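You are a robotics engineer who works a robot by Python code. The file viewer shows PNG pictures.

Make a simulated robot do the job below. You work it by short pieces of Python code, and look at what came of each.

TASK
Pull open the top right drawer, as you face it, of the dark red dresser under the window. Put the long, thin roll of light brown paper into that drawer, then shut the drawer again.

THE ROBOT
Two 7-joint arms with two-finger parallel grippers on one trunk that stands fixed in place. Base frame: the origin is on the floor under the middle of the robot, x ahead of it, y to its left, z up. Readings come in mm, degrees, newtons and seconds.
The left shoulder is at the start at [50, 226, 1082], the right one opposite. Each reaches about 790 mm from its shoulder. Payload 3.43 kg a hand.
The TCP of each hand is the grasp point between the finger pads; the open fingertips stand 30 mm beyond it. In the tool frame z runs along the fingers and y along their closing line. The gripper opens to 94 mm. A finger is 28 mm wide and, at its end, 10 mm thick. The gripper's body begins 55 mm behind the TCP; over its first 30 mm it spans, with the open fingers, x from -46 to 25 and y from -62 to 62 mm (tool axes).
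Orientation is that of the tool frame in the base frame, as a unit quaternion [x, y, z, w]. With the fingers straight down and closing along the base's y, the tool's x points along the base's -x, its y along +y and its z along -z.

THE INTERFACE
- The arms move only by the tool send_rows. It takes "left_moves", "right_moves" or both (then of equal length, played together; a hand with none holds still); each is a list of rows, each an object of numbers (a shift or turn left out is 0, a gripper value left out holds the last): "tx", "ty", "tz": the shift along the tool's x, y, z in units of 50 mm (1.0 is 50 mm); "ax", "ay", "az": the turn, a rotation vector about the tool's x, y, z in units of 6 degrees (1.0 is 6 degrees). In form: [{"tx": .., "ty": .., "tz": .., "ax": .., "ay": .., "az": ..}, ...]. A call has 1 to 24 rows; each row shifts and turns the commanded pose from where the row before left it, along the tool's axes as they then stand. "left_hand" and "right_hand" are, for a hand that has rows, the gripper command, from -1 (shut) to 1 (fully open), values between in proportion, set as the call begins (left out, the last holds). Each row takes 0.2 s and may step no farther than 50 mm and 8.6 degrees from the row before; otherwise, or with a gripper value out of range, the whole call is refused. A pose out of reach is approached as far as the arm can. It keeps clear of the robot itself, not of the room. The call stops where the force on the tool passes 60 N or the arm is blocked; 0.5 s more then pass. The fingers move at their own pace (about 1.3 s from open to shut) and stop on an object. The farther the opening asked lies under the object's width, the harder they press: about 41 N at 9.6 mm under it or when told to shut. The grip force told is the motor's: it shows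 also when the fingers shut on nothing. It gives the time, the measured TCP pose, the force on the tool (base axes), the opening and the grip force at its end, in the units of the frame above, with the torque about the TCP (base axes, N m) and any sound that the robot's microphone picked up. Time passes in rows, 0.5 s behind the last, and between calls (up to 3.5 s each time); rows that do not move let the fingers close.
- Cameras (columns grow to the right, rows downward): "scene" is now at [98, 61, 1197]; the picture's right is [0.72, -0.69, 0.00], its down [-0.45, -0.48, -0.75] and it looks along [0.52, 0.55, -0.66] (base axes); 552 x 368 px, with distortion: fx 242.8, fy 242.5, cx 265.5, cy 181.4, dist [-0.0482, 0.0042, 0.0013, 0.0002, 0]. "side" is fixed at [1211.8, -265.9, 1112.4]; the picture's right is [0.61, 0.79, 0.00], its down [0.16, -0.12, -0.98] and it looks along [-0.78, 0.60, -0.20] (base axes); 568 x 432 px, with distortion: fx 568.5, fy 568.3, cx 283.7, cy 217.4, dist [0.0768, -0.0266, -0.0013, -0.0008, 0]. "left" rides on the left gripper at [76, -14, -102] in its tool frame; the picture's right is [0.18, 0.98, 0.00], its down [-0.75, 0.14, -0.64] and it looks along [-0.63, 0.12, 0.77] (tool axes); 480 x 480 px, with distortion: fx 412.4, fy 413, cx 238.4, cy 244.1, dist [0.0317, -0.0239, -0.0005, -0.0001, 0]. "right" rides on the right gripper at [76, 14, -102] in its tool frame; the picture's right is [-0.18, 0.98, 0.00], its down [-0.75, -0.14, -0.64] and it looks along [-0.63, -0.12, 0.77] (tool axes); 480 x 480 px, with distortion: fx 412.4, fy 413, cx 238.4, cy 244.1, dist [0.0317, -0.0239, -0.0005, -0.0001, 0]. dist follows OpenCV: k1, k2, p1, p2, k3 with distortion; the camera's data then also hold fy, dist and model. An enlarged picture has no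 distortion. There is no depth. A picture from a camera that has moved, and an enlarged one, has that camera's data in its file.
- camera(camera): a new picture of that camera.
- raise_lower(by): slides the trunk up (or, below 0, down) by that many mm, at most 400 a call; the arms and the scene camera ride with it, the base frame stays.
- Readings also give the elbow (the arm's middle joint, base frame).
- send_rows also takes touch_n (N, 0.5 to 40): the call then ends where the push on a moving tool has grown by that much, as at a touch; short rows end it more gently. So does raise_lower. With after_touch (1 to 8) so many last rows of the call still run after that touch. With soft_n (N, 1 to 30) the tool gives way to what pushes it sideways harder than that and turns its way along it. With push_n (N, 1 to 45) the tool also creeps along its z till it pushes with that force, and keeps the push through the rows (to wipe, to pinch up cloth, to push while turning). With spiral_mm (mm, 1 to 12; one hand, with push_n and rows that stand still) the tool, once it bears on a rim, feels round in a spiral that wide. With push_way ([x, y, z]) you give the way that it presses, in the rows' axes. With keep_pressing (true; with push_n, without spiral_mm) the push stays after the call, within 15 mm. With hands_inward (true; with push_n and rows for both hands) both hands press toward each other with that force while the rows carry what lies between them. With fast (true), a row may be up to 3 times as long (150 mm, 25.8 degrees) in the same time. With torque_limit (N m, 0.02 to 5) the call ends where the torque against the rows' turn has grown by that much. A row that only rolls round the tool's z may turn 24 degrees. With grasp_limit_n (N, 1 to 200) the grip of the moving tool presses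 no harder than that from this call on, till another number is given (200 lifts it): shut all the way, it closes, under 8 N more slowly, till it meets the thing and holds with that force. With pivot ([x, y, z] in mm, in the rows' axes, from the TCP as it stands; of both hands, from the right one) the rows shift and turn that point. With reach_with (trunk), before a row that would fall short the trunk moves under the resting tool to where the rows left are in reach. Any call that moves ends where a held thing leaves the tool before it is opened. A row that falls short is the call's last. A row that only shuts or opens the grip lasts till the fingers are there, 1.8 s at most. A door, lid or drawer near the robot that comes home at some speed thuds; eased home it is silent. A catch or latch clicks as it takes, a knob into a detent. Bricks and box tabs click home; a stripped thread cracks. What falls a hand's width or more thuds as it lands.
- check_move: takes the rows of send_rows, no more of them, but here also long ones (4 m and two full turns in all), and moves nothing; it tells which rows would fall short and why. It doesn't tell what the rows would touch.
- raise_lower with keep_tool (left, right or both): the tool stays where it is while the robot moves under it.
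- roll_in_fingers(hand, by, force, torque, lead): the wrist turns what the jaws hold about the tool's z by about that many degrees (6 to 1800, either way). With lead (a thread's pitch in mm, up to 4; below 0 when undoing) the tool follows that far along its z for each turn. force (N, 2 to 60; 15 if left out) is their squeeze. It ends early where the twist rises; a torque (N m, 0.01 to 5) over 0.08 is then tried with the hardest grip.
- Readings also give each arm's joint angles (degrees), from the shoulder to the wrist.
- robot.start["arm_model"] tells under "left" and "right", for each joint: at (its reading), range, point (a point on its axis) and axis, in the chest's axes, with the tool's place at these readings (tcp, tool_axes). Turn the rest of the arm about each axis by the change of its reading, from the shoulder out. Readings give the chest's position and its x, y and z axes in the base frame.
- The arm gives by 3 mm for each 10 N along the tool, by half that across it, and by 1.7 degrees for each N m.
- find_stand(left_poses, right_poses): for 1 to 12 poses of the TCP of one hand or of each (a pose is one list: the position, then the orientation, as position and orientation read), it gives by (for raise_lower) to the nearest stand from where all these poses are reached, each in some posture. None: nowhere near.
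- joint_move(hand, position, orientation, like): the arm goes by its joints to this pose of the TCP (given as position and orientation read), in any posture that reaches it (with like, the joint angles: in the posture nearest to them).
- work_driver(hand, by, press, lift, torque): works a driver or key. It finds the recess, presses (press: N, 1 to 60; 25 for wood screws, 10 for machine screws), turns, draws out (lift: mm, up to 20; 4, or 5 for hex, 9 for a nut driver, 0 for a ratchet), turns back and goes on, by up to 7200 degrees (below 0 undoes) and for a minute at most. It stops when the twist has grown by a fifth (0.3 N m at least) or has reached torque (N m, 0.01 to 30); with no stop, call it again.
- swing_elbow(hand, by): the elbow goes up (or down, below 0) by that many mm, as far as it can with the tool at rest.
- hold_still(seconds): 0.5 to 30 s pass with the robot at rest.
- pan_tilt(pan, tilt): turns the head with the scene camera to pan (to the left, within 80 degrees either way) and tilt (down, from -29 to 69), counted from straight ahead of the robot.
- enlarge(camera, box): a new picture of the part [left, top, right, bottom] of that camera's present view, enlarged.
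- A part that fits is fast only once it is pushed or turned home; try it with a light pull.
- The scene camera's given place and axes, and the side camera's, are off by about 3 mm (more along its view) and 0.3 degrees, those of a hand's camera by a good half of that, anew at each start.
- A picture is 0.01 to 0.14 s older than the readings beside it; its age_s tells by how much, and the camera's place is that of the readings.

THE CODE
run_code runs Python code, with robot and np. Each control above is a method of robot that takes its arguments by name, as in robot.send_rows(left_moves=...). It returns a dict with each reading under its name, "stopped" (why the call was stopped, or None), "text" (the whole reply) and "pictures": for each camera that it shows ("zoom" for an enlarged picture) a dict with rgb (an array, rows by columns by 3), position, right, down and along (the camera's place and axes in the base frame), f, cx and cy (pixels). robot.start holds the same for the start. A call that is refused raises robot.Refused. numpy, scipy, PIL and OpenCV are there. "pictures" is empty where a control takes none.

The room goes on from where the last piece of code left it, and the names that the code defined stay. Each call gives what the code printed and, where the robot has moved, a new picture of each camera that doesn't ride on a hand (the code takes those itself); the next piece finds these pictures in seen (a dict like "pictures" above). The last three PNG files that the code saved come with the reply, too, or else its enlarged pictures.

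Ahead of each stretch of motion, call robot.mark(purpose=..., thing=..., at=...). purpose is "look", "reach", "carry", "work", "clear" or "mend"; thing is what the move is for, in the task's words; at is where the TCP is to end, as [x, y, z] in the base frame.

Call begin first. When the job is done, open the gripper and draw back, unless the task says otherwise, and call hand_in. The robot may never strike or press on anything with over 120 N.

Request:
begin()

```text
The code runs in /workdir/runs/start0.
t: 0.0
left_position: [262.4, 361.0, 1098.9]
left_orientation: [0.0, 1.0, 0.001, 0.0]
left_contact_force: [0.3, 0.6, 0.0]
left_moment: [-0.04, 0.01, 0.0]
left_gripper_width: 94.0
left_gripper_force: 0.1
left_joint angles: [22.9, 111.8, 10.2, 122.1, 126.6, -105.7, 34.8]
left_elbow: [22.3, 503.5, 1198.2]
right_position: [404.3, 63.0, 1056.2]
right_orientation: [0.001, 1.0, 0.0, 0.0]
right_contact_force: [0.0, 0.8, -0.4]
right_moment: [-0.03, -0.03, 0.01]
right_gripper_width: 94.0
right_gripper_force: 0.1
right_joint angles: [95.7, -1.8, -65.2, 79.3, 91.2, -115.2, 82.6]
right_elbow: [351.4, -200.2, 1121.5]
trunk travel left (down, up): [-110.0, 157.0]
chest position: [0.3, -1.1, 1082.7]
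chest axes: [[1.0, -0.0002, 0.0], [0.0002, 1.0, 0.0], [0.0, 0.0, 1.0]]
head pan, tilt: [46.5, 41.2]
at 0 s; pictures: scene, side
```

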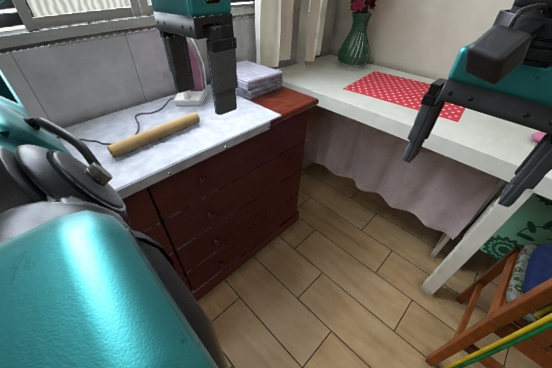

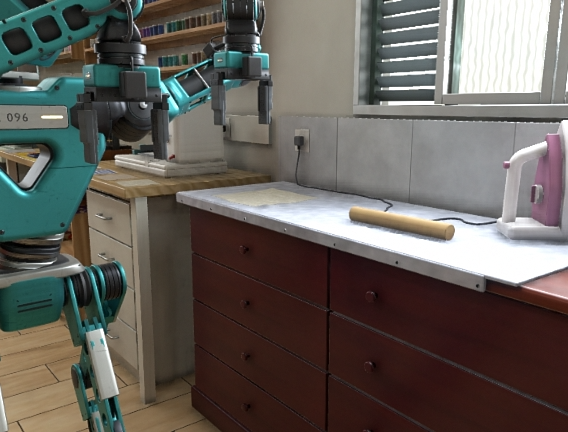

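```python
import numpy as np, cv2, json
from PIL import Image
print(robot.start.keys())
for k,v in robot.start['pictures'].items():
    print(k,{a:b for a,b in v.items() if a!='rgb'})
print(robot.start['arm_model'])
def save(p,name,scale=1):
    im=Image.fromarray(p['rgb'])
    if scale!=1: im=im.resize((int(im.width*scale),int(im.height*scale)),Image.LANCZOS)
    im.save(name)
sc=robot.camera(camera='scene')['pictures']['scene']
sd=robot.camera(camera='side')['pictures']['side']
save(sc,'sc.png',2.5); save(sd,'sd.png',2.5)
l=robot.camera(camera='left')['pictures']['left']
r=robot.camera(camera='right')['pictures']['right']
Image.fromarray(np.hstack([l['rgb'],r['rgb']])).save('lr.png')
```

```text
dict_keys(['stopped', 'text', 't', 'left_position', 'left_orientation', 'left_contact_force', 'left_moment', 'left_gripper_width', 'left_gripper_force', 'left_joint angles', 'left_elbow', 'right_position', 'right_orientation', 'right_contact_force', 'right_moment', 'right_gripper_width', 'right_gripper_force', 'right_joint angles', 'right_elbow', 'trunk travel left (down, up)', 'chest position', 'chest axes', 'head pan, tilt', 'pictures', 'arm_model'])
scene {'position': array([  98.,   61., 1197.]), 'right': array([ 0.725 , -0.6887,  0.    ]), 'down': array([-0.4535, -0.4774, -0.7526]), 'along': array([ 0.5183,  0.5456, -0.6585]), 'f': 242.8, 'cx': 265.5, 'cy': 181.4, 'fy': 242.5, 'dist': array([-0.0482,  0.0042,  0.0013,  0.0002,  0.    ]), 'model': 'radial', 'age_s': 0.02}
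right {'position': array([ 327.8,   77.7, 1159.5]), 'right': array([ 0.185 ,  0.9827, -0.0012]), 'down': array([ 0.7537, -0.1411,  0.6418]), 'along': array([ 0.6306, -0.1196, -0.7669]), 'f': 412.4, 'cx': 238.4, 'cy': 244.1, 'fy': 413.0, 'dist': array([ 0.0317, -0.0239, -0.0005, -0.0001,  0.    ]), 'model': 'radial', 'age_s': 0.022}
left {'position': array([ 187.4,  344.2, 1200.6]), 'right': array([-1.851e-01,  9.827e-01,  2.000e-04]), 'down': array([0.7541, 0.1419, 0.6413]), 'along': array([ 0.6302,  0.1189, -0.7673]), 'f': 412.4, 'cx': 238.4, 'cy': 244.1, 'fy': 413.0, 'dist': array([ 0.0317, -0.0239, -0.0005, -0.0001,  0.    ]), 'model': 'radial', 'age_s': 0.02}
side {'position': array([1211.8, -265.9, 1112.4]), 'right': array([0.6084, 0.7937, 0.    ]), 'down': array([ 0.1593, -0.1221, -0.9796]), 'along': array([-0.7775,  0.596 , -0.2008]), 'f': 568.5, 'cx': 283.7, 'cy': 217.4, 'fy': 568.3, 'dist': array([ 0.0768, -0.0266, -0.0013, -0.0008,  0.    ]), 'model': 'radial', 'age_s': 0.029}
{'left': {'at': [22.89, 111.78, 10.2, 122.09, 126.56, -105.73, 34.76], 'range': [[-66.0, 170.0], [-23.0, 147.0], [-147.0, 147.0], [2.0, 144.0], [-164.0, 164.0], [-115.0, 115.0], [-172.0, 172.0]], 'point': [[50.0, 161.2, 0.0], [50.0, 225.6, 0.0], [36.8, 310.3, 31.2], [23.0, 506.4, 114.5], [103.9, 469.8, 151.5], [262.0, 360.0, 205.7], [262.0, 360.0, 150.7]], 'axis': [[0.0, -1.0, 0.0], [0.9213, 0.0, 0.3889], [0.1443, -0.9286, -0.3419], [0.5185, 0.3652, -0.7731], [-0.7907, 0.549, -0.271], [-0.5703, -0.8214, -0.0001], [0.0, -0.0001, 1.0]], 'slides': [False, False, False, False, False, False, False], 'tcp': [262.0, 360.1, 15.7], 'tool_axes': [[-1.0, 0.0002, 0.0], [0.0002, 1.0, 0.0001], [0.0, 0.0001, -1.0]]}, 'right': {'at': [95.65, -1.82, -65.23, 79.27, 91.24, -115.17, 82.61], 'range': [[-66.0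, 170.0], [-23.0, 147.0], [-147.0, 147.0], [2.0, 144.0], [-164.0, 164.0], [-115.0, 115.0], [-172.0, 172.0]], 'point': [[50.0, -161.2, 0.0], [50.0, -225.6, 0.0], [140.7, -222.7, 9.0], [350.8, -197.8, 38.2], [381.5, -116.1, 78.6], [404.8, 63.3, 163.6], [404.8, 63.3, 108.6]], 'axis': [[0.0, -1.0, 0.0], [0.0985, 0.0, -0.9951], [0.9946, 0.0317, 0.0985], [-0.0762, -0.4188, 0.9049], [0.1165, 0.8975, 0.4253], [0.9917, -0.1287, 0.0], [0.0, 0.0, -1.0]], 'slides': [False, False, False, False, False, False, False], 'tcp': [404.8, 63.3, -26.4], 'tool_axes': [[-1.0, 0.0002, 0.0], [0.0002, 1.0, 0.0], [0.0, 0.0, -1.0]]}}
at 0 s; pictures: sc.png, sd.png, lr.png
```

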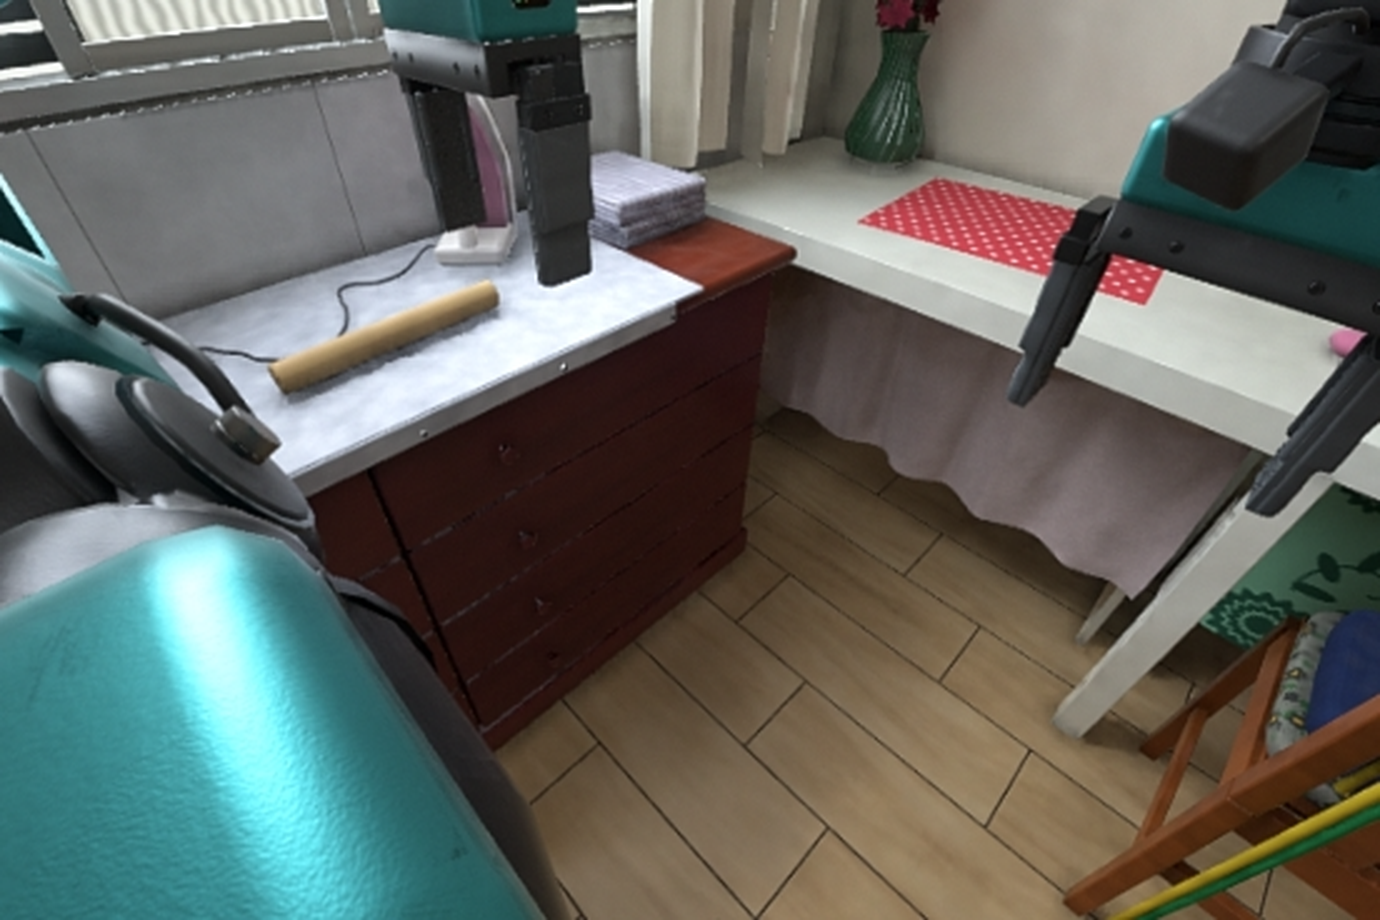

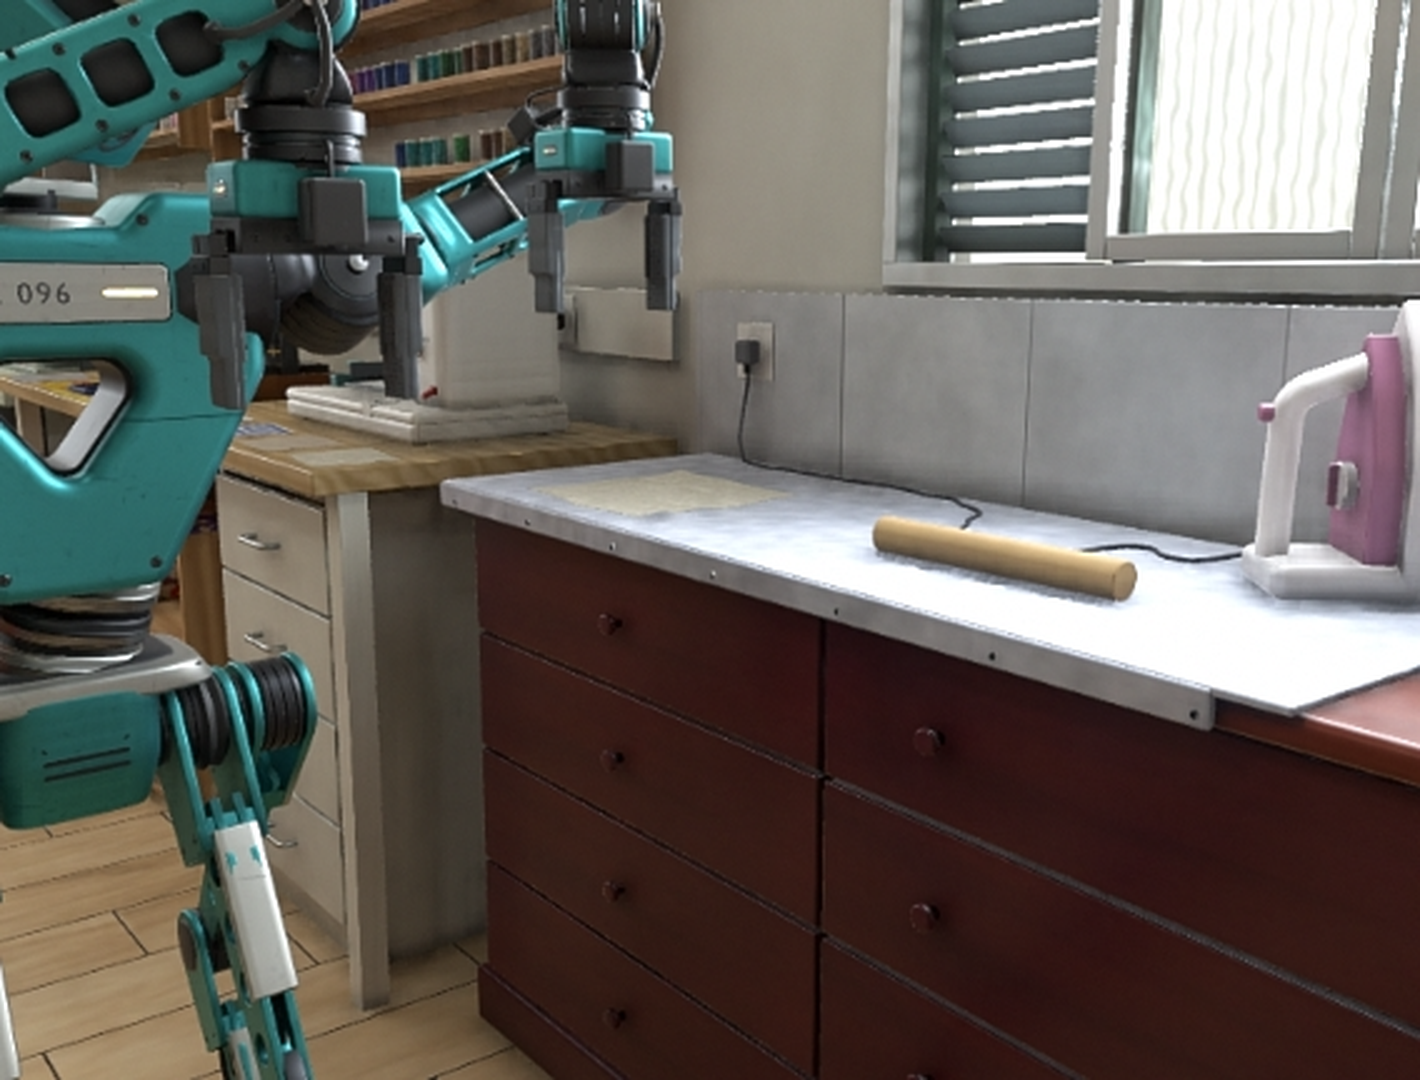

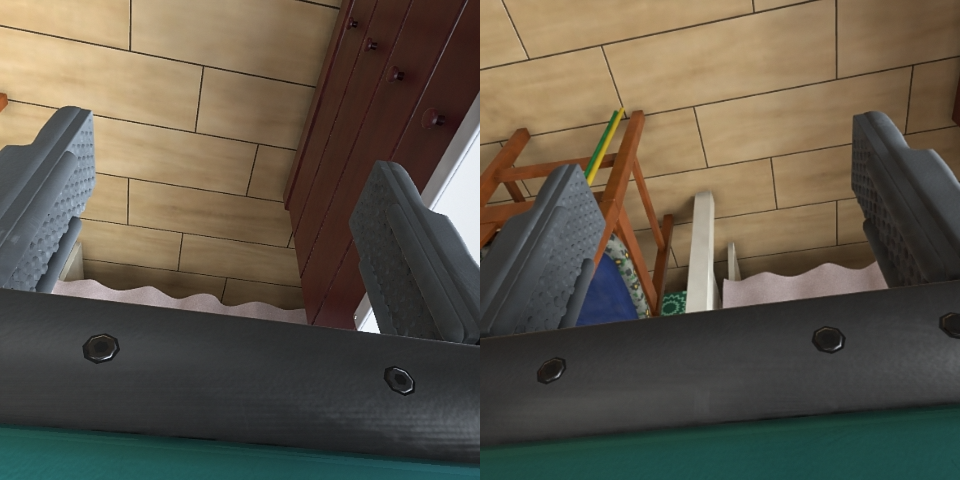

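```python
def ray(p,u,v):
    K=np.array([[p['f'],0,p['cx']],[0,p.get('fy',p['f']),p['cy']],[0,0,1.]])
    d=p.get('dist',None)
    if d is None: d=np.zeros(5)
    x,y=cv2.undistortPoints(np.array([[[u,v]]],float),K,np.array(d,float))[0,0]
    w=np.array(p['right'])*x+np.array(p['down'])*y+np.array(p['along'])
    return np.array(p['position'],float),w/np.linalg.norm(w)
def tri(*rs):
    A=np.zeros((3,3));b=np.zeros(3)
    for o,d in rs:
        M=np.eye(3)-np.outer(d,d);A+=M;b+=M@o
    X=np.linalg.solve(A,b)
    return X,[round(float(np.linalg.norm(np.cross(X-o,d))),1) for o,d in rs]
def proj(p,X):
    R=np.array([p['right'],p['down'],p['along']]);c=R@(np.array(X,float)-p['position'])
    K=np.array([[p['f'],0,p['cx']],[0,p.get('fy',p['f']),p['cy']],[0,0,1.]])
    d=p.get('dist',None)
    if d is None: d=np.zeros(5)
    return cv2.projectPoints(c[None],np.zeros(3),np.zeros(3),K,np.array(d,float))[0][0,0]
def hit(r,ax,val):
    o,d=r;return o+d*(val-o[ax])/d[ax]
def zoom(cam,box,name,g=1.0):
    z=robot.enlarge(camera=cam,box=box)['pictures']['zoom']
    im=(255*(z['rgb']/255.)**g).astype(np.uint8)
    Image.fromarray(im).save(name); print(name,z['rgb'].shape,{k:v for k,v in z.items() if k!='rgb'})
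    return z
z1=zoom('scene',[170,150,250,230],'z1.png',0.6)
z2=zoom('side',[325,255,420,350],'z2.png',0.6)
z3=zoom('left',[380,60,480,160],'z3.png',0.6)
```

```text
z1.png (372, 552, 3) {'position': array([  98.,   61., 1197.]), 'right': array([ 0.725 , -0.6887,  0.    ]), 'down': array([-0.4535, -0.4774, -0.7526]), 'along': array([ 0.5183,  0.5456, -0.6585]), 'f': 1118.4, 'cx': 533.8, 'cy': 146.2, 'age_s': 0.02}
z2.png (434, 568, 3) {'position': array([1211.8, -265.9, 1112.4]), 'right': array([0.6084, 0.7937, 0.    ]), 'down': array([ 0.1593, -0.1221, -0.9796]), 'along': array([-0.7775,  0.596 , -0.2008]), 'f': 2605.2, 'cx': -121.4, 'cy': -171.9, 'age_s': 0.029}
z3.png (480, 480, 3) {'position': array([ 187.4,  344.2, 1200.6]), 'right': array([-1.851e-01,  9.827e-01,  2.000e-04]), 'down': array([0.7541, 0.1419, 0.6413]), 'along': array([ 0.6302,  0.1189, -0.7673]), 'f': 1996.7, 'cx': -680.1, 'cy': 882.7, 'age_s': 0.02}
at 0 s; pictures: z1.png, z2.png, z3.png
```

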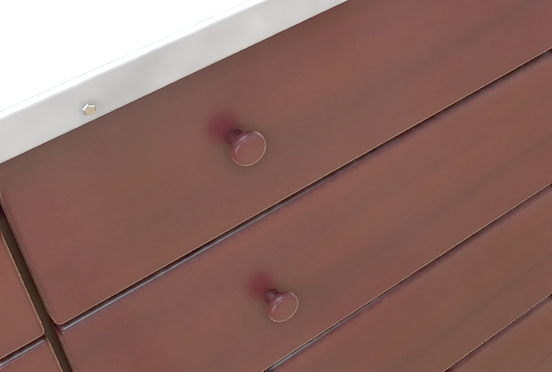

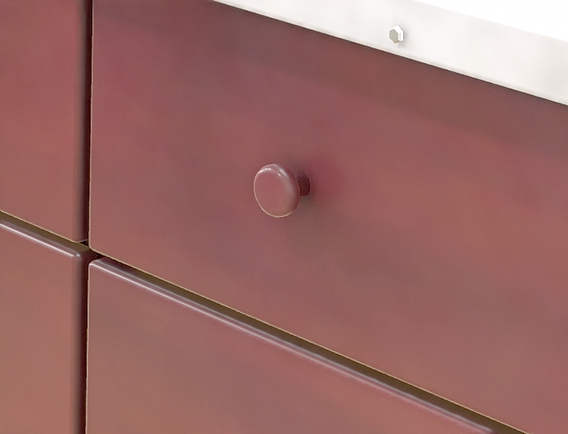

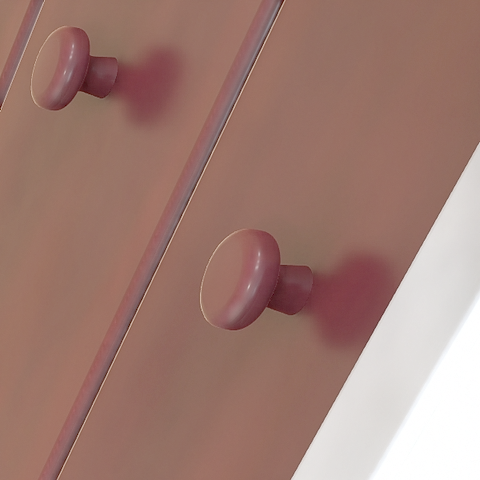

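```python
print('knob face',tri(ray(z1,249.5,149),ray(z2,272.5,191.5),ray(z3,229,278)))
print('knob mid',tri(ray(z1,247.5,147),ray(z2,277,190),ray(z3,241,280)))
print('knob base',tri(ray(z1,233,137),ray(z2,302,183),ray(z3,301,291)))
print('screw',tri(ray(z1,90,110),ray(z2,395,35)))
print('corner low left',tri(ray(z1,55,325),ray(z2,90,248)))
z4=zoom('scene',[95,95,215,175],'z4.png',1)
z5=zoom('side',[340,180,465,265],'z5.png',1)
z6=zoom('scene',[230,70,350,170],'z6.png',0.7)
```

```text
knob face (array([360.52024074, 629.08570474, 677.99790834]), [1.8, 2.3, 0.6])
knob mid (array([360.55143492, 632.26977105, 678.01438331]), [2.1, 2.3, 0.6])
knob base (array([360.11985161, 650.2075031 , 677.31598168]), [2.6, 2.7, 0.1])
screw (array([305.61945311, 756.83665908, 701.51718239]), [27.6, 27.6])
corner low left (array([203.07971528, 652.63654833, 596.34673516]), [1.7, 1.7])
z4.png (372, 552, 3) {'position': array([  98.,   61., 1197.]), 'right': array([ 0.725 , -0.6887,  0.    ]), 'down': array([-0.4535, -0.4774, -0.7526]), 'along': array([ 0.5183,  0.5456, -0.6585]), 'f': 1068.5, 'cx': 774.6, 'cy': 397.2, 'age_s': 0.02}
z5.png (434, 568, 3) {'position': array([1211.8, -265.9, 1112.4]), 'right': array([0.6084, 0.7937, 0.    ]), 'down': array([ 0.1593, -0.1221, -0.9796]), 'along': array([-0.7775,  0.596 , -0.2008]), 'f': 2606.3, 'cx': -258.0, 'cy': 193.3, 'age_s': 0.029}
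z6.png (372, 552, 3) {'position': array([  98.,   61., 1197.]), 'right': array([ 0.725 , -0.6887,  0.    ]), 'down': array([-0.4535, -0.4774, -0.7526]), 'along': array([ 0.5183,  0.5456, -0.6585]), 'f': 884.8, 'cx': 184.7, 'cy': 413.9, 'age_s': 0.02}
at 0 s; pictures: z4.png, z5.png, z6.png
```

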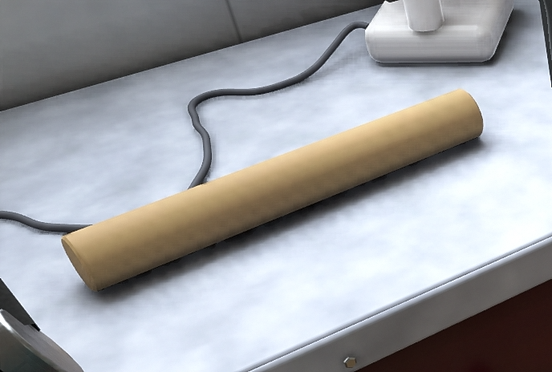

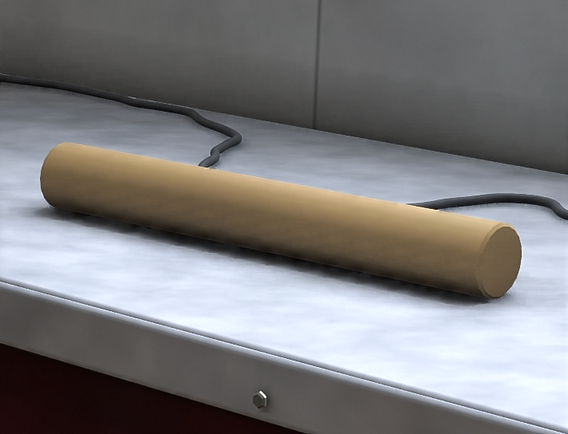

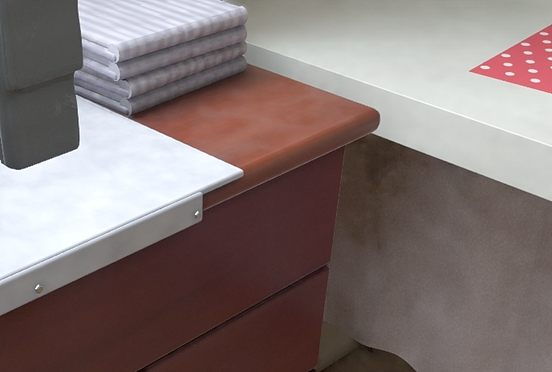

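```python
print('screw2',tri(ray(z6,39,288),ray(z2,395,35),ray(z5,260,400)))
print('screw3',tri(ray(z6,197,214),ray(sd,1193/2.5-.3,714/2.5-.3)))
print('screw1',tri(ray(z4,350,361),ray(sd,836/2.5-.3,610/2.5-.3)))
print('pad corner',tri(ray(z6,243,171),ray(sd,1295/2.5-.3,712/2.5-.3)))
print('roll A',tri(ray(z4,80,263),ray(z5,59,175)))
print('roll B',tri(ray(z4,468,113),ray(z5,502,261)))
for nm,uv in [('dr low right',(329,263)),('dr top right vis',(345,146))]:
    print(nm,hit(ray(z6,*uv),1,652))
print('top corner',hit(ray(z6,379,113),2,800))
for uv in [(825,775),(1420,1020),(823,620),(483,632),(1215,688),(1215,730),(445,482),(822,935)]:
    print(uv,hit(ray(sd,uv[0]/2.5-.3,uv[1]/2.5-.3),1,652),hit(ray(sd,uv[0]/2.5-.3,uv[1]/2.5-.3),1,620))
for uv in [(745,548),(490,748),(1070,735),(1085,640),(1075,905),(1150,755)]:
    print(uv,hit(ray(sc,uv[0]/2.5-.3,uv[1]/2.5-.3),2,0))
```

```text
screw2 (array([449.69717682, 613.13417587, 781.7369213 ]), [2.9, 1.3, 1.7])
screw3 (array([637.77634201, 612.58429187, 781.70277615]), [2.6, 2.6])
screw1 (array([259.69833043, 610.59614599, 783.48097971]), [2.4, 2.4])
pad corner (array([709.36003673, 620.63094782, 800.1422576 ]), [3.2, 3.2])
roll A (array([167.31589485, 761.01776144, 823.7685545 ]), [1.4, 1.4])
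roll B (array([454.03455024, 780.04671927, 821.95833553]), [3.3, 3.3])
dr low right [917.70765717 652.         588.26465837]
dr top right vis [920.62795396 652.         746.85466253]
top corner [918.2493275  610.02915933 800.        ]
(825, 775) [204.73507392 652.         596.86390002] [239.84355811 620.         614.83661513]
(1420, 1020) [796.09029612 652.         604.68142101] [810.5828449  620.         622.38160025]
(823, 620) [198.14292715 652.         756.50918914] [233.48122798 620.         768.91632058]
(483, 632) [-505.95639922  652.          593.4632154 ] [-446.07165712  620.          611.55448581]
(1215, 688) [630.02292982 652.         794.28494615] [650.30494992 620.         805.37513214]
(1215, 730) [632.42832234 652.         762.32262398] [652.6264852  620.         774.52708638]
(445, 482) [-603.4828421   652.          792.71061556] [-540.19811507  620.          803.85568616]
(822, 935) [203.83686147 652.         423.55610016] [238.97665931 620.         447.57070392]
(745, 548) [938.77985432 648.23525656   0.        ]
(490, 748) [195.98675208 657.18722234   0.        ]
(1070, 735) [1041.177986   -122.86500122    0.        ]
(1085, 640) [1290.99175157  -65.12059805    0.        ]
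(1075, 905) [ 751.71816446 -240.89268454    0.        ]
(1150, 755) [1114.31572805 -253.24090358    0.        ]
at 0 s; pictures: none, as the robot has not moved
```

```python
from scipy.spatial.transform import Rotation as Rot, Slerp
from scipy.interpolate import CubicSpline, PchipInterpolator
np.set_printoptions(precision=1,suppress=True)
Rdown=Rot.from_quat([0,1,0,0])
def RX(a): return Rot.from_euler('x',a,degrees=True)
def RY(a): return Rot.from_euler('y',a,degrees=True)
def RZ(a): return Rot.from_euler('z',a,degrees=True)
Rk=RX(90)*Rdown
print(Rk.as_matrix())
def rows_from(p0,R0,poses):
    rows=[];p=np.array(p0,float);R=R0
    for q,S in poses:
        t=R.inv().apply(np.array(q,float)-p)/50; a=(R.inv()*S).as_rotvec(degrees=True)/6
        rows.append(dict(tx=float(t[0]),ty=float(t[1]),tz=float(t[2]),ax=float(a[0]),ay=float(a[1]),az=float(a[2])))
        p=np.array(q,float);R=S
    return rows
P=np.array(robot.start['left_position'],float);Rc=Rot.from_quat(robot.start['left_orientation'])
Rroll=RZ(3.8)*Rdown
plan=[([360,550,678],Rk),([360,618,678],Rk),([360,500,678],Rk),([360,360,678],Rk),([360,325,678],Rk),([350,330,900],RX(45)*Rdown),([310,770,920],Rroll),([310,770,836],Rroll),([310,770,900],Rroll),([420,510,900],Rdown),([420,510,650],Rdown),([420,510,850],Rdown),([360,300,850],RX(45)*Rdown),([360,325,678],Rk),([360,618,678],Rk)]
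r=robot.check_move(left_moves=rows_from(P,Rc,plan));print(r['text'])
for uv in [(315,700),(300,1000),(260,350)]:
    rr=ray(sd,uv[0]/2.5,uv[1]/2.5);print([hit(rr,0,x) for x in(-100,0,100,200)])
```

```text
[[-1.  0.  0.]
 [ 0.  0.  1.]
 [ 0.  1. -0.]]
left hand would fall short: row 1, 2, 3, 4, 5, 6, 7, 8, 9, 11, 12, 14, 15 (row 1: joint 1, 2 at its end (1 is at the shoulder); short by 136.0 mm and 26.0 degrees; another posture of the arm reaches the last pose; with reach_with the robot looks for a place from which the rows are in reach)
[array([-100. ,  248.8,  676.7]), array([  0. , 209.6, 709.9]), array([100. , 170.3, 743.1]), array([200. , 131.1, 776.4])]
[array([-100. ,  217.6,  366.2]), array([  0. , 180.8, 423.1]), array([100. , 143.9, 480. ]), array([200. , 107. , 536.9])]
[array([-100. ,  216.7, 1021.2]), array([   0. ,  179.9, 1028.2]), array([ 100. ,  143.1, 1035.1]), array([ 200. ,  106.3, 1042.1])]
at 0 s; pictures: scene, side
```

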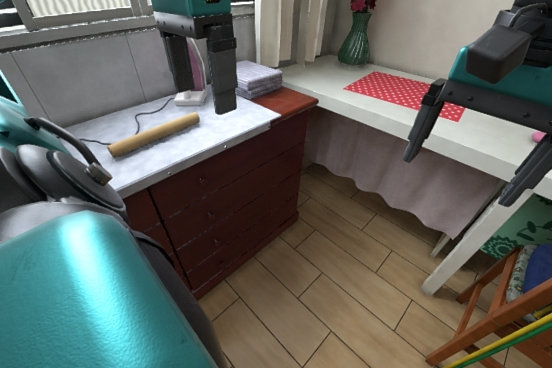

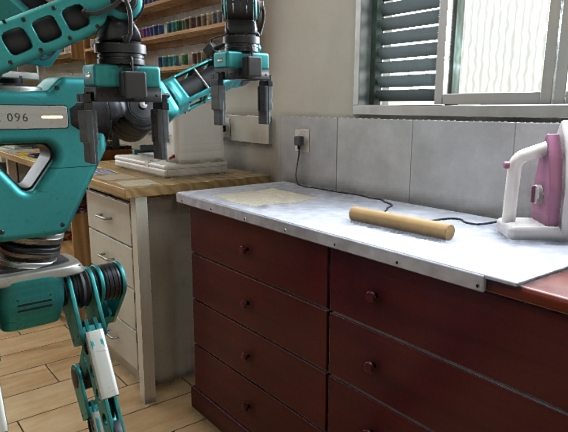

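```python
from scipy.optimize import least_squares
M=robot.start['arm_model']['left']
q0=np.array(M['at']);lim=np.array(M['range']);pts=np.array(M['point']);axs=np.array(M['axis']);axs/=np.linalg.norm(axs,axis=1)[:,None]
tcp0=np.array(M['tcp']);TA=np.array(M['tool_axes']).T
chest=np.array(robot.start['chest position'],float)
def rodr(a,t):
    K=np.array([[0,-a[2],a[1]],[a[2],0,-a[0]],[-a[1],a[0],0]]);return np.eye(3)+np.sin(t)*K+(1-np.cos(t))*K@K
def fk(q,dz=0):
    R=np.eye(3);t=np.zeros(3);J=[]
    for i in range(7):
        J.append(R@pts[i]+t)
        Ri=rodr(axs[i],np.radians(q[i]-q0[i]));ti=pts[i]-Ri@pts[i]
        t=R@ti+t;R=R@Ri
    c=chest+[0,0,dz]
    return R@tcp0+t+c,R@TA,np.array(J)+c
def ik(p,R,qs,dz=0,w=0.02,mid=0.0):
    Rm=R.as_matrix()
    def f(q):
        a,B,_=fk(q,dz)
        return np.r_[a-p,Rot.from_matrix(Rm.T@B).as_rotvec(degrees=True)*4,w*(q-qs),mid*((q-lim.mean(1))/(lim[:,1]-lim[:,0])*2)**3]
    s=least_squares(f,np.clip(qs,lim[:,0]+.1,lim[:,1]-.1),bounds=(lim[:,0],lim[:,1]),max_nfev=60)
    return s.x,np.linalg.norm(s.fun[:3]),np.linalg.norm(s.fun[3:6])/4
rng=np.random.default_rng(0)
def allik(p,R,dz=0,n=14):
    out=[]
    for i in range(n):
        q,e,a=ik(np.array(p,float),R,rng.uniform(lim[:,0],lim[:,1]),dz,w=0,mid=1.0)
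        if e<1 and a<.5 and not any(np.abs(q-o).max()<15 for o in out): out.append(q)
    for q in out: print('   ',q,'elbow',fk(q,dz)[2][3],'margin',round(min((q-lim[:,0]).min(),(lim[:,1]-q).min())))
    return out
for nm,p,R in [('start',P,Rc),('knob',[360,618,678],Rk),('pulled',[360,360,678],Rk),('roll',[310,770,836],Rroll),('above',[310,770,900],Rroll),('in',[420,510,650],Rdown)]:
    print(nm);allik(p,R)
```

```text
start
    [  25.2  118.8    3.9  121.9  -50.9  100.2 -150.1] elbow [   5.7  490.2 1224.5] margin 15
    [ 25.5 122.2   1.6 121.8 130.6 -97.5  27.5] elbow [  -1.6  481.2 1237.9] margin 18
knob
    [  33.3   -5.    81.6   55.    12.9   40.7 -133.9] elbow [219.9 217.9 830. ] margin 18
    [ 53.7  -0.1 125.1  55.  129.3 -48.   75.6] elbow [288.5 240.5 893.8] margin 22
    [  8.8  18.4  12.   55.  -81.1 -69.9  22.6] elbow [113.7 324.2 802.1] margin 41
    [ 25.6  47.  -65.2  55.  -16.7 -95.   44.2] elbow [152.9 434.5 887.6] margin 20
    [  42.4   -4.8  100.2   55.   -15.6   41.  -119.6] elbow [252.9 218.6 855.5] margin 18
    [  13.6    7.5   34.3   55.  -104.6  -57.8   23.3] elbow [136.7 275.5 795.3] margin 31
pulled
    [   3.6    0.5  -11.5   70.1  -85.6 -100.7   16.8] elbow [ 88.9 223.  780.7] margin 14
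    [  65.7   13.8 -146.5   70.    63.3 -115.    84.2] elbow [314.7 286.2 945. ] margin 0
roll
above
in
    [ 29.5  59.  -43.2  64.7  68.8 -70.8  -2.8] elbow [145.9 477.8 943.4] margin 44
    [ 66.9   2.5 106.3  64.8 105.8  67.3 106.2] elbow [326.5 256.9 958.7] margin 25
    [ 18.1  35.7   6.2  64.8  31.2 -90.3 -19.2] elbow [145.6 403.5 855.6] margin 25
    [  88.3   55.7 -147.    64.2  -55.4   39.3  172. ] elbow [ 229.8  469.4 1060.4] margin 0
    [  19.3   48.   -14.6   64.8 -129.7   82.   170.5] elbow [137.1 446.7 893.6] margin 2
at 0 s; pictures: none, as the robot has not moved
```

```python
print({k:v for k,v in r.items() if k!='pictures'})
qk,_,_=ik(np.array([360,540,678.]),Rk,np.array([8.8,18.4,12,55,-81,-70,22.6]));print(qk)
for s in np.linspace(0,1,11):
    q=q0+(qk-q0)*s;a,B,J=fk(q);print(round(s,1),'tcp',a,'z',np.round(B[:,2],2),'elb',J[3],'wr',J[5])
Rroll=RZ(3.8)*RX(8)*RY(-10)*Rdown
print(Rroll.apply([0,0,100]))
tail=[([360,550,678],Rk),([360,618,678],Rk),([360,360,678],Rk),([360,325,678],Rk)]
for via in [[([360,450,850],RX(0)*Rdown)],[([380,480,850],RX(30)*Rdown)],[([400,500,900],RX(45)*Rdown)],[([450,450,950],RX(30)*Rdown)],[([450,520,1000],RX(60)*Rdown)],[([330,520,950],RX(20)*Rdown)]]:
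    r=robot.check_move(left_moves=rows_from(P,Rc,via+tail));print(via[0][0],r['text'])
```

```text
{'stopped': None, 'text': 'left hand would fall short: row 1, 2, 3, 4, 5, 6, 7, 8, 9, 11, 12, 14, 15 (row 1: joint 1, 2 at its end (1 is at the shoulder); short by 136.0 mm and 26.0 degrees; another posture of the arm reaches the last pose; with reach_with the robot looks for a place from which the rows are in reach)', 'left hand would fall short': 'row 1, 2, 3, 4, 5, 6, 7, 8, 9, 11, 12, 14, 15 (row 1: joint 1, 2 at its end (1 is at the shoulder); short by 136.0 mm and 26.0 degrees; another posture of the arm reaches the last pose; with reach_with the robot looks for a place from which the rows are in reach)'}
[  4.7  10.6   9.1  65.3 -84.  -77.4  18.4]
0.0 tcp [ 262.3  359.  1098.4] z [ 0.  0. -1.] elb [  23.3  505.3 1197.2] wr [ 262.3  358.9 1288.4]
0.1 tcp [ 328.3  413.9 1084. ] z [ 0.2  0.1 -1. ] elb [  45.3  521.3 1150.3] wr [ 286.9  401.1 1269. ]
0.2 tcp [ 381.1  475.2 1062.1] z [ 0.4  0.2 -0.9] elb [  65.   528.1 1100.2] wr [ 311.9  441.4 1235.8]
0.3 tcp [ 415.8  538.4 1028. ] z [ 0.4  0.3 -0.8] elb [  81.6  525.4 1048.6] wr [ 336.1  476.3 1188.9]
0.4 tcp [430.6 595.9 980.7] z [ 0.4  0.5 -0.8] elb [ 94.6 513.4 997.4] wr [ 357.9  502.6 1129.4]
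0.5 tcp [427.2 639.8 923.7] z [ 0.3  0.7 -0.7] elb [103.6 492.3 948.1] wr [ 375.6  517.  1059.1]
0.6 tcp [410.4 664.1 863.3] z [ 0.1  0.8 -0.6] elb [108.7 463.  902.7] wr [387.5 516.9 981.3]
0.7 tcp [388.1 665.8 806. ] z [-0.   0.9 -0.5] elb [109.8 426.2 862.5] wr [392.6 500.6 899.6]
0.8 tcp [368.4 645.1 756. ] z [-0.1  0.9 -0.3] elb [107.5 383.1 829.2] wr [389.8 467.  818.7]
0.9 tcp [358.1 603.  713.9] z [-0.1  1.  -0.1] elb [102.1 335.1 803.8] wr [378.8 416.4 743.2]
1.0 tcp [360. 540. 678.] z [-0.  1.  0.] elb [ 94.5 283.6 787.3] wr [360.  350.  677.9]
[ 16.4  14.8 -97.5]
[360, 450, 850] every row is in reach
[380, 480, 850] left hand would fall short: row 2, 3, 4, 5 (row 2: joint 1, 2 at its end (1 is at the shoulder); short by 108.0 mm and 35.0 degrees; another posture of the arm reaches the last pose; with reach_with the robot looks for a place from which the rows are in reach)
[400, 500, 900] left hand would fall short: row 2, 3, 4, 5 (row 2: joint 1, 2 at its end (1 is at the shoulder); short by 134.0 mm and 25.0 degrees; another posture of the arm reaches the last pose; with reach_with the robot looks for a place from which the rows are in reach)
[450, 450, 950] left hand would fall short: row 2, 3, 4, 5 (row 2: joint 1, 2 at its end (1 is at the shoulder); short by 145.0 mm and 29.0 degrees; another posture of the arm reaches the last pose; with reach_with the robot looks for a place from which the rows are in reach)
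[450, 520, 1000] left hand would fall short: row 2, 3, 4, 5 (row 2: joint 1, 2 at its end (1 is at the shoulder); short by 176.0 mm and 16.0 degrees; another posture of the arm reaches the last pose; with reach_with the robot looks for a place from which the rows are in reach)
[330, 520, 950] every row is in reach
at 0 s; pictures: scene, side
```

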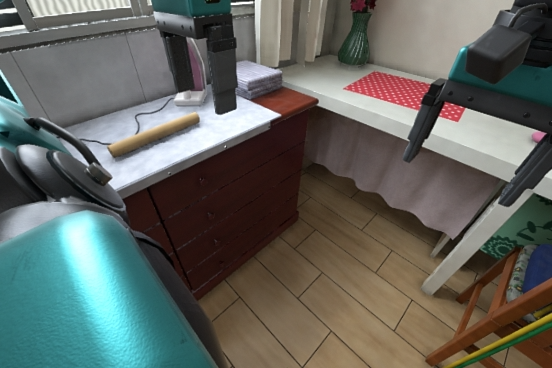

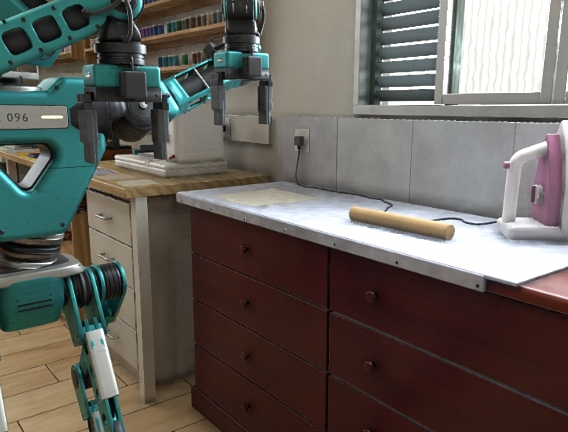

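```python
def path(p0,R0,wps,v=40,w=7.5,ramp=2.5,n=None):
    ps=np.array([p0]+[a for a,b in wps],float);Rs=[R0]+[b for a,b in wps]
    rv=np.array([(R*R0.inv()).as_rotvec(degrees=True) for R in Rs])
    seg=np.maximum(np.linalg.norm(np.diff(ps,axis=0),axis=1)/v,np.linalg.norm(np.diff(rv,axis=0),axis=1)/w)
    u=np.r_[0,np.cumsum(seg)]
    f=PchipInterpolator(u,np.hstack([ps,rv]))
    uu=np.linspace(0,u[-1],600);Y=f(uu);d=np.diff(Y,axis=0)
    L=np.r_[0,np.cumsum(np.maximum(np.linalg.norm(d[:,:3],axis=1)/v,np.linalg.norm(d[:,3:],axis=1)/w))]
    def prof(n):
        k=np.arange(n)+.5;return np.minimum(1,np.minimum(k,n-k)/ramp)
    if n is None:
        n=2
        while prof(n).sum()<L[-1]: n+=1
    s=np.cumsum(prof(n));s=s/s[-1]*L[-1]
    Y=f(np.interp(s,L,uu))
    return [(y[:3],Rot.from_rotvec(y[3:],degrees=True)*R0) for y in Y]
def show(ps):
    for p,R in ps: print(p,np.round(R.apply([0,0,100])),'wrist',p-R.apply([0,0,190]))
def chk(ps):
    return robot.check_move(left_moves=rows_from(P,Rc,ps))['text']
tail=[([360,618,678],Rk),([360,360,678],Rk),([360,325,678],Rk)]
cands={}
for i,wp in enumerate([
 [([315,450,890],RX(15)*Rdown),([360,550,678],Rk)],
 [([325,460,880],RX(10)*Rdown),([360,550,678],Rk)],
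 [([320,470,900],RX(20)*Rdown),([360,550,678],Rk)],
 [([320,450,850],RX(25)*Rdown),([360,550,678],Rk)],
 [([325,460,830],RX(20)*Rdown),([360,560,678],Rk)],
 [([315,480,900],RX(10)*Rdown),([360,560,678],Rk)]]):
    ps=path(P,Rc,wp,v=42,w=8);cands[i]=ps
    print(i,len(ps),chk(ps+tail))
show(cands[4])
```

```text
0 18 every row is in reach
1 19 every row is in reach
2 17 every row is in reach
3 18 every row is in reach
4 19 every row is in reach
5 19 every row is in reach
[ 264.1  363.4 1091.5] [   0.    0. -100.] wrist [ 264.1  362.7 1281.5]
[ 269.3  370.6 1069.2] [   0.    1. -100.] wrist [ 269.3  368.5 1259.1]
[ 278.   382.7 1032. ] [   0.    3. -100.] wrist [ 278.   376.7 1221.9]
[286.6 395.1 995. ] [   0.    6. -100.] wrist [ 286.6  383.3 1184.6]
[295.2 407.8 958. ] [  0.  10. -99.] wrist [ 295.2  388.3 1147. ]
[303.8 421.1 921.3] [  0.  15. -99.] wrist [ 303.8  391.9 1109. ]
[312.3 435.2 884.8] [  0.  22. -98.] wrist [ 312.3  394.1 1070.3]
[320.6 450.7 848.9] [  0.  29. -96.] wrist [ 320.6  395.  1030.5]
[328.7 468.4 813.9] [  0.  39. -92.] wrist [328.7 394.2 988.8]
[336.  485.3 782.2] [  0.  51. -86.] wrist [336.  388.7 945.9]
[341.7 498.8 757.7] [  0.  62. -79.] wrist [341.7 381.4 907. ]
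[346.3 510.5 737.8] [  0.  72. -70.] wrist [346.3 374.3 870.3]
[350.1 520.8 721.5] [  0.  80. -60.] wrist [350.1 368.2 834.7]
[353.2 530.2 708. ] [  0.  87. -48.] wrist [353.2 363.9 800. ]
[355.7 538.8 697. ] [  0.  93. -36.] wrist [355.7 361.8 766.2]
[357.7 546.8 688.4] [  0.  97. -24.] wrist [357.7 362.2 733.4]
[359.2 554.3 681.8] [  0.  99. -11.] wrist [359.2 365.4 702. ]
[359.8 558.6 678.8] [  0. 100.  -3.] wrist [359.8 368.7 683.9]
[360. 560. 678.] [  0. 100.  -0.] wrist [360. 370. 678.]
at 0 s; pictures: scene, side
```

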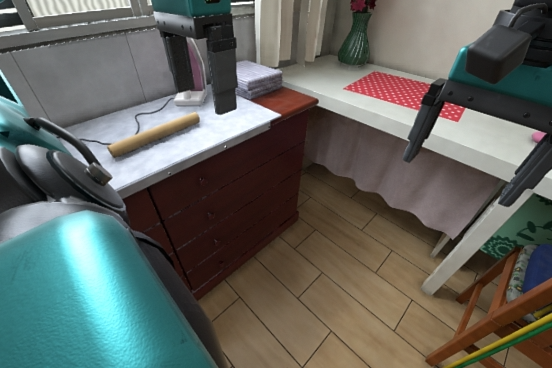

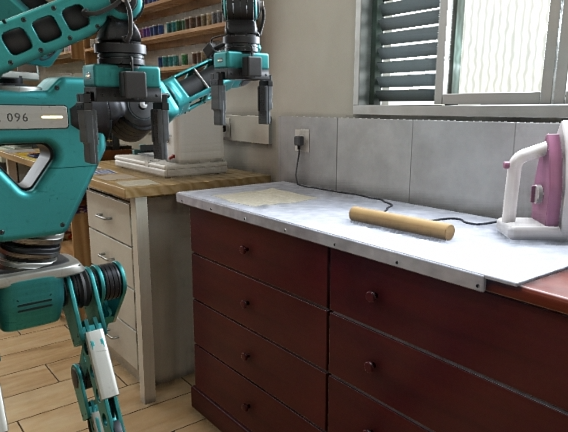

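```python
def rep(r):
    print({k:r.get(k) for k in ['t','stopped','left_position','left_orientation','left_contact_force','left_moment','left_gripper_width','left_gripper_force','left_joint angles','left_elbow','chest position']})
    known=set(robot.start.keys())
    for k in r:
        if k not in known: print(k,':',r[k])
def go(ps,**kw):
    global P,Rc,last
    r=robot.send_rows(left_moves=rows_from(P,Rc,ps),**kw);last=r
    if r['stopped']: P=np.array(r['left_position'],float);Rc=Rot.from_quat(r['left_orientation'])
    else: P=np.array(ps[-1][0],float);Rc=ps[-1][1]
    rep(r);print('err',np.array(r['left_position'])-P,(Rot.from_quat(r['left_orientation'])*Rc.inv()).as_rotvec(degrees=True))
    return r
robot.mark(purpose='reach',thing='knob of the top right drawer',at=[360,618,678])
r=go(cands[4],left_hand=0.2)
l=robot.camera(camera='left')['pictures']['left']
Image.fromarray((255*(l['rgb']/255.)**.7).astype(np.uint8)).resize((960,960),Image.LANCZOS).save('l.png')
print(proj(l,[360.5,629,678])*2,proj(l,[360.5,651,678])*2)
```

```text
{'t': 4.2, 'stopped': None, 'left_position': [359.9, 559.1, 677.2], 'left_orientation': [0.002, 0.706, 0.708, -0.001], 'left_contact_force': [0.5, 0.9, -0.3], 'left_moment': [0.03, -0.03, 0.02], 'left_gripper_width': 56.2, 'left_gripper_force': 0.0, 'left_joint angles': [21.6, 43.7, -59.5, 63.4, -22.3, -104.4, 40.3], 'left_elbow': [144.4, 422.2, 871.4], 'chest position': [0.3, -1.1, 1082.7]}
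left joints allow a turn about the tool's z of : [240.0, -140.0]
err [-0.1 -0.9 -0.8] [ 0.2  0.2 -0.1]
[474.1 255.1] [474.1 216. ]
at 4 s; pictures: scene, side, l.png
```

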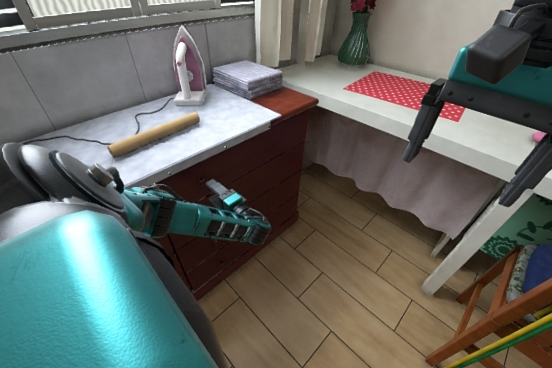

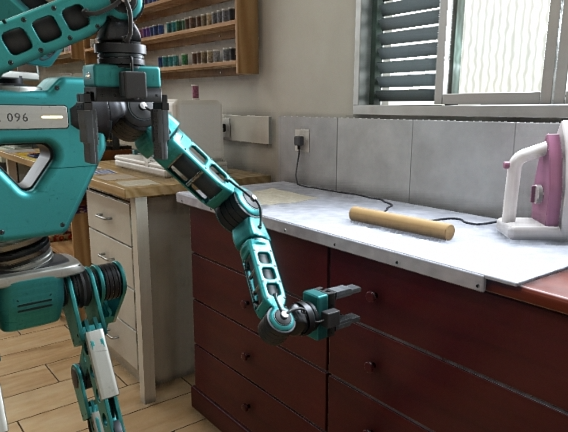

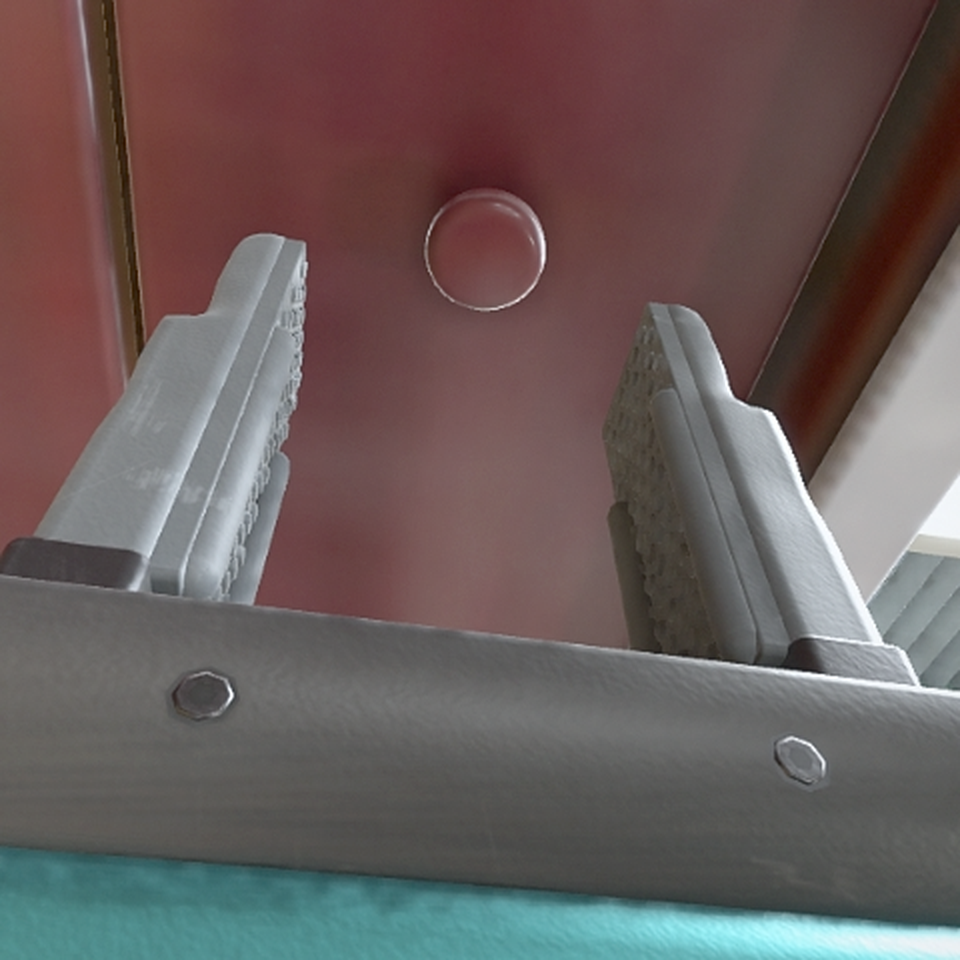

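```python
rk=ray(l,485.5/2-.25,248.5/2-.25)
print(tri(rk,ray(z3,241,280)),tri(rk,ray(z3,241,280),ray(z1,247.5,147),ray(z2,277,190)),hit(rk,1,632.5))
Pm=np.array(last['left_position']);Rm=Rot.from_quat(last['left_orientation'])
for uv in [(305,241),(651,303)]:
    print(hit(ray(l,uv[0]/2-.25,uv[1]/2-.25),1,Pm[1]+30))
for uv in [(424,250),(547,250)]: print(hit(ray(l,uv[0]/2-.25,uv[1]/2-.25),1,632.5))
for uv in [(117,0),(145,330),(937,0),(748,400)]: print(hit(ray(l,uv[0]/2-.25,uv[1]/2-.25),1,652))
z7=zoom('side',[300,255,400,345],'z7.png',0.7)
for t in [(0,28,30),(0,-28,30),(-12,28,30),(-12,-28,30)]: print(proj(z7,Pm+Rm.apply(t)))
print(chk([([360,617,679],Rk),([360,500,679],Rk),([360,360,679],Rk),([360,325,679],Rk)]))
```

```text
(array([359.2, 630.9, 680.2]), [0.0, 0.0]) (array([360.2, 631.7, 679.1]), [1.4, 0.6, 2.5, 2.2]) [360.  632.5 680.4]
[345.5 589.1 646.4]
[346.  589.1 707.1]
[362.8 632.5 666.9]
[357.9 632.5 694. ]
[329.8 652.  597.7]
[407.  652.  597.6]
[299.4 652.  763.9]
[399.3 652.  763.9]
z7.png (434, 568, 3) {'position': array([1211.8, -265.9, 1112.4]), 'right': array([0.6, 0.8, 0. ]), 'down': array([ 0.2, -0.1, -1. ]), 'along': array([-0.8,  0.6, -0.2]), 'f': 2747.5, 'cx': -35.8, 'cy': -181.4, 'age_s': 0.029}
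[315.7 166.5]
[312.4 282.4]
[334.4 173.5]
[331.  290.1]
every row is in reach
at 4 s; pictures: scene, side, z7.png
```

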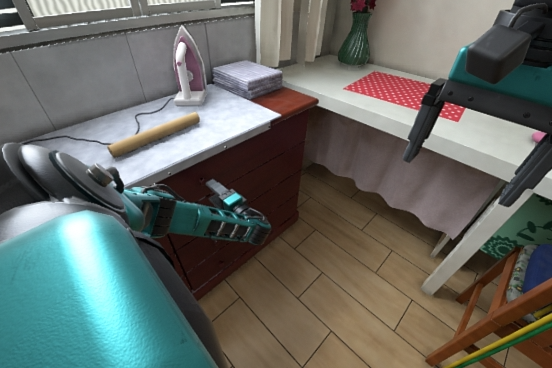

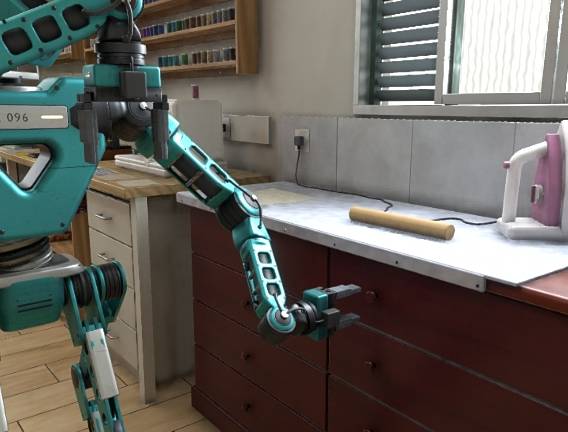

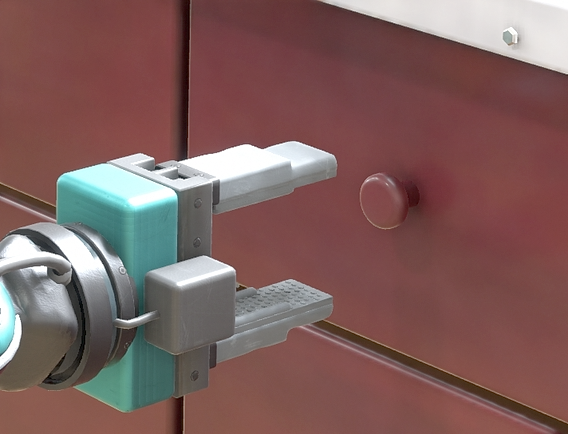

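```python
r=go(path(P,Rc,[([360,617.5,680.7],Rk)],v=20,ramp=2))
r=go([(P,Rc)],left_hand=-1)
def lp(g=.7):
    global l
    l=robot.camera(camera='left')['pictures']['left']
    Image.fromarray((255*(l['rgb']/255.)**g).astype(np.uint8)).resize((960,960),Image.LANCZOS).save('l.png')
lp();z7=zoom('side',[300,255,400,345],'z7.png',0.7)
```

```text
{'t': 5.6, 'stopped': None, 'left_position': [359.9, 615.7, 679.9], 'left_orientation': [0.002, 0.706, 0.708, -0.001], 'left_contact_force': [-0.4, -0.2, -0.2], 'left_moment': [0.0, 0.0, 0.0], 'left_gripper_width': 56.2, 'left_gripper_force': 0.1, 'left_joint angles': [22.2, 46.2, -57.9, 56.3, -21.6, -95.0, 41.3], 'left_elbow': [143.3, 435.3, 880.5], 'chest position': [0.3, -1.1, 1082.7]}
left joints allow a turn about the tool's z of : [230.0, -140.0]
err [-0.1 -1.8 -0.8] [ 0.2  0.2 -0.1]
{'t': 6.5, 'stopped': None, 'left_position': [359.7, 616.1, 681.4], 'left_orientation': [0.0, 0.706, 0.709, -0.001], 'left_contact_force': [0.7, -1.2, 4.5], 'left_moment': [0.0, -0.03, -0.03], 'left_gripper_width': 25.2, 'left_gripper_force': 41.2, 'left_joint angles': [22.2, 46.4, -57.9, 56.6, -21.7, -95.3, 41.3], 'left_elbow': [147.5, 435.7, 882.9], 'chest position': [0.1, -1.5, 1082.8]}
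left_mean force : [-0.29, -0.7, 1.98]
right_mean force : [0.17, 0.04, 0.22]
left joints allow a turn about the tool's z of : [230.0, -140.0]
err [-0.3 -1.4  0.7] [0.2 0.1 0.1]
z7.png (434, 568, 3) {'position': array([1211.8, -265.9, 1112.4]), 'right': array([0.6, 0.8, 0. ]), 'down': array([ 0.2, -0.1, -1. ]), 'along': array([-0.8,  0.6, -0.2]), 'f': 2747.5, 'cx': -35.8, 'cy': -181.4, 'age_s': 0.039}
at 7 s; pictures: scene, side, l.png, z7.png
```

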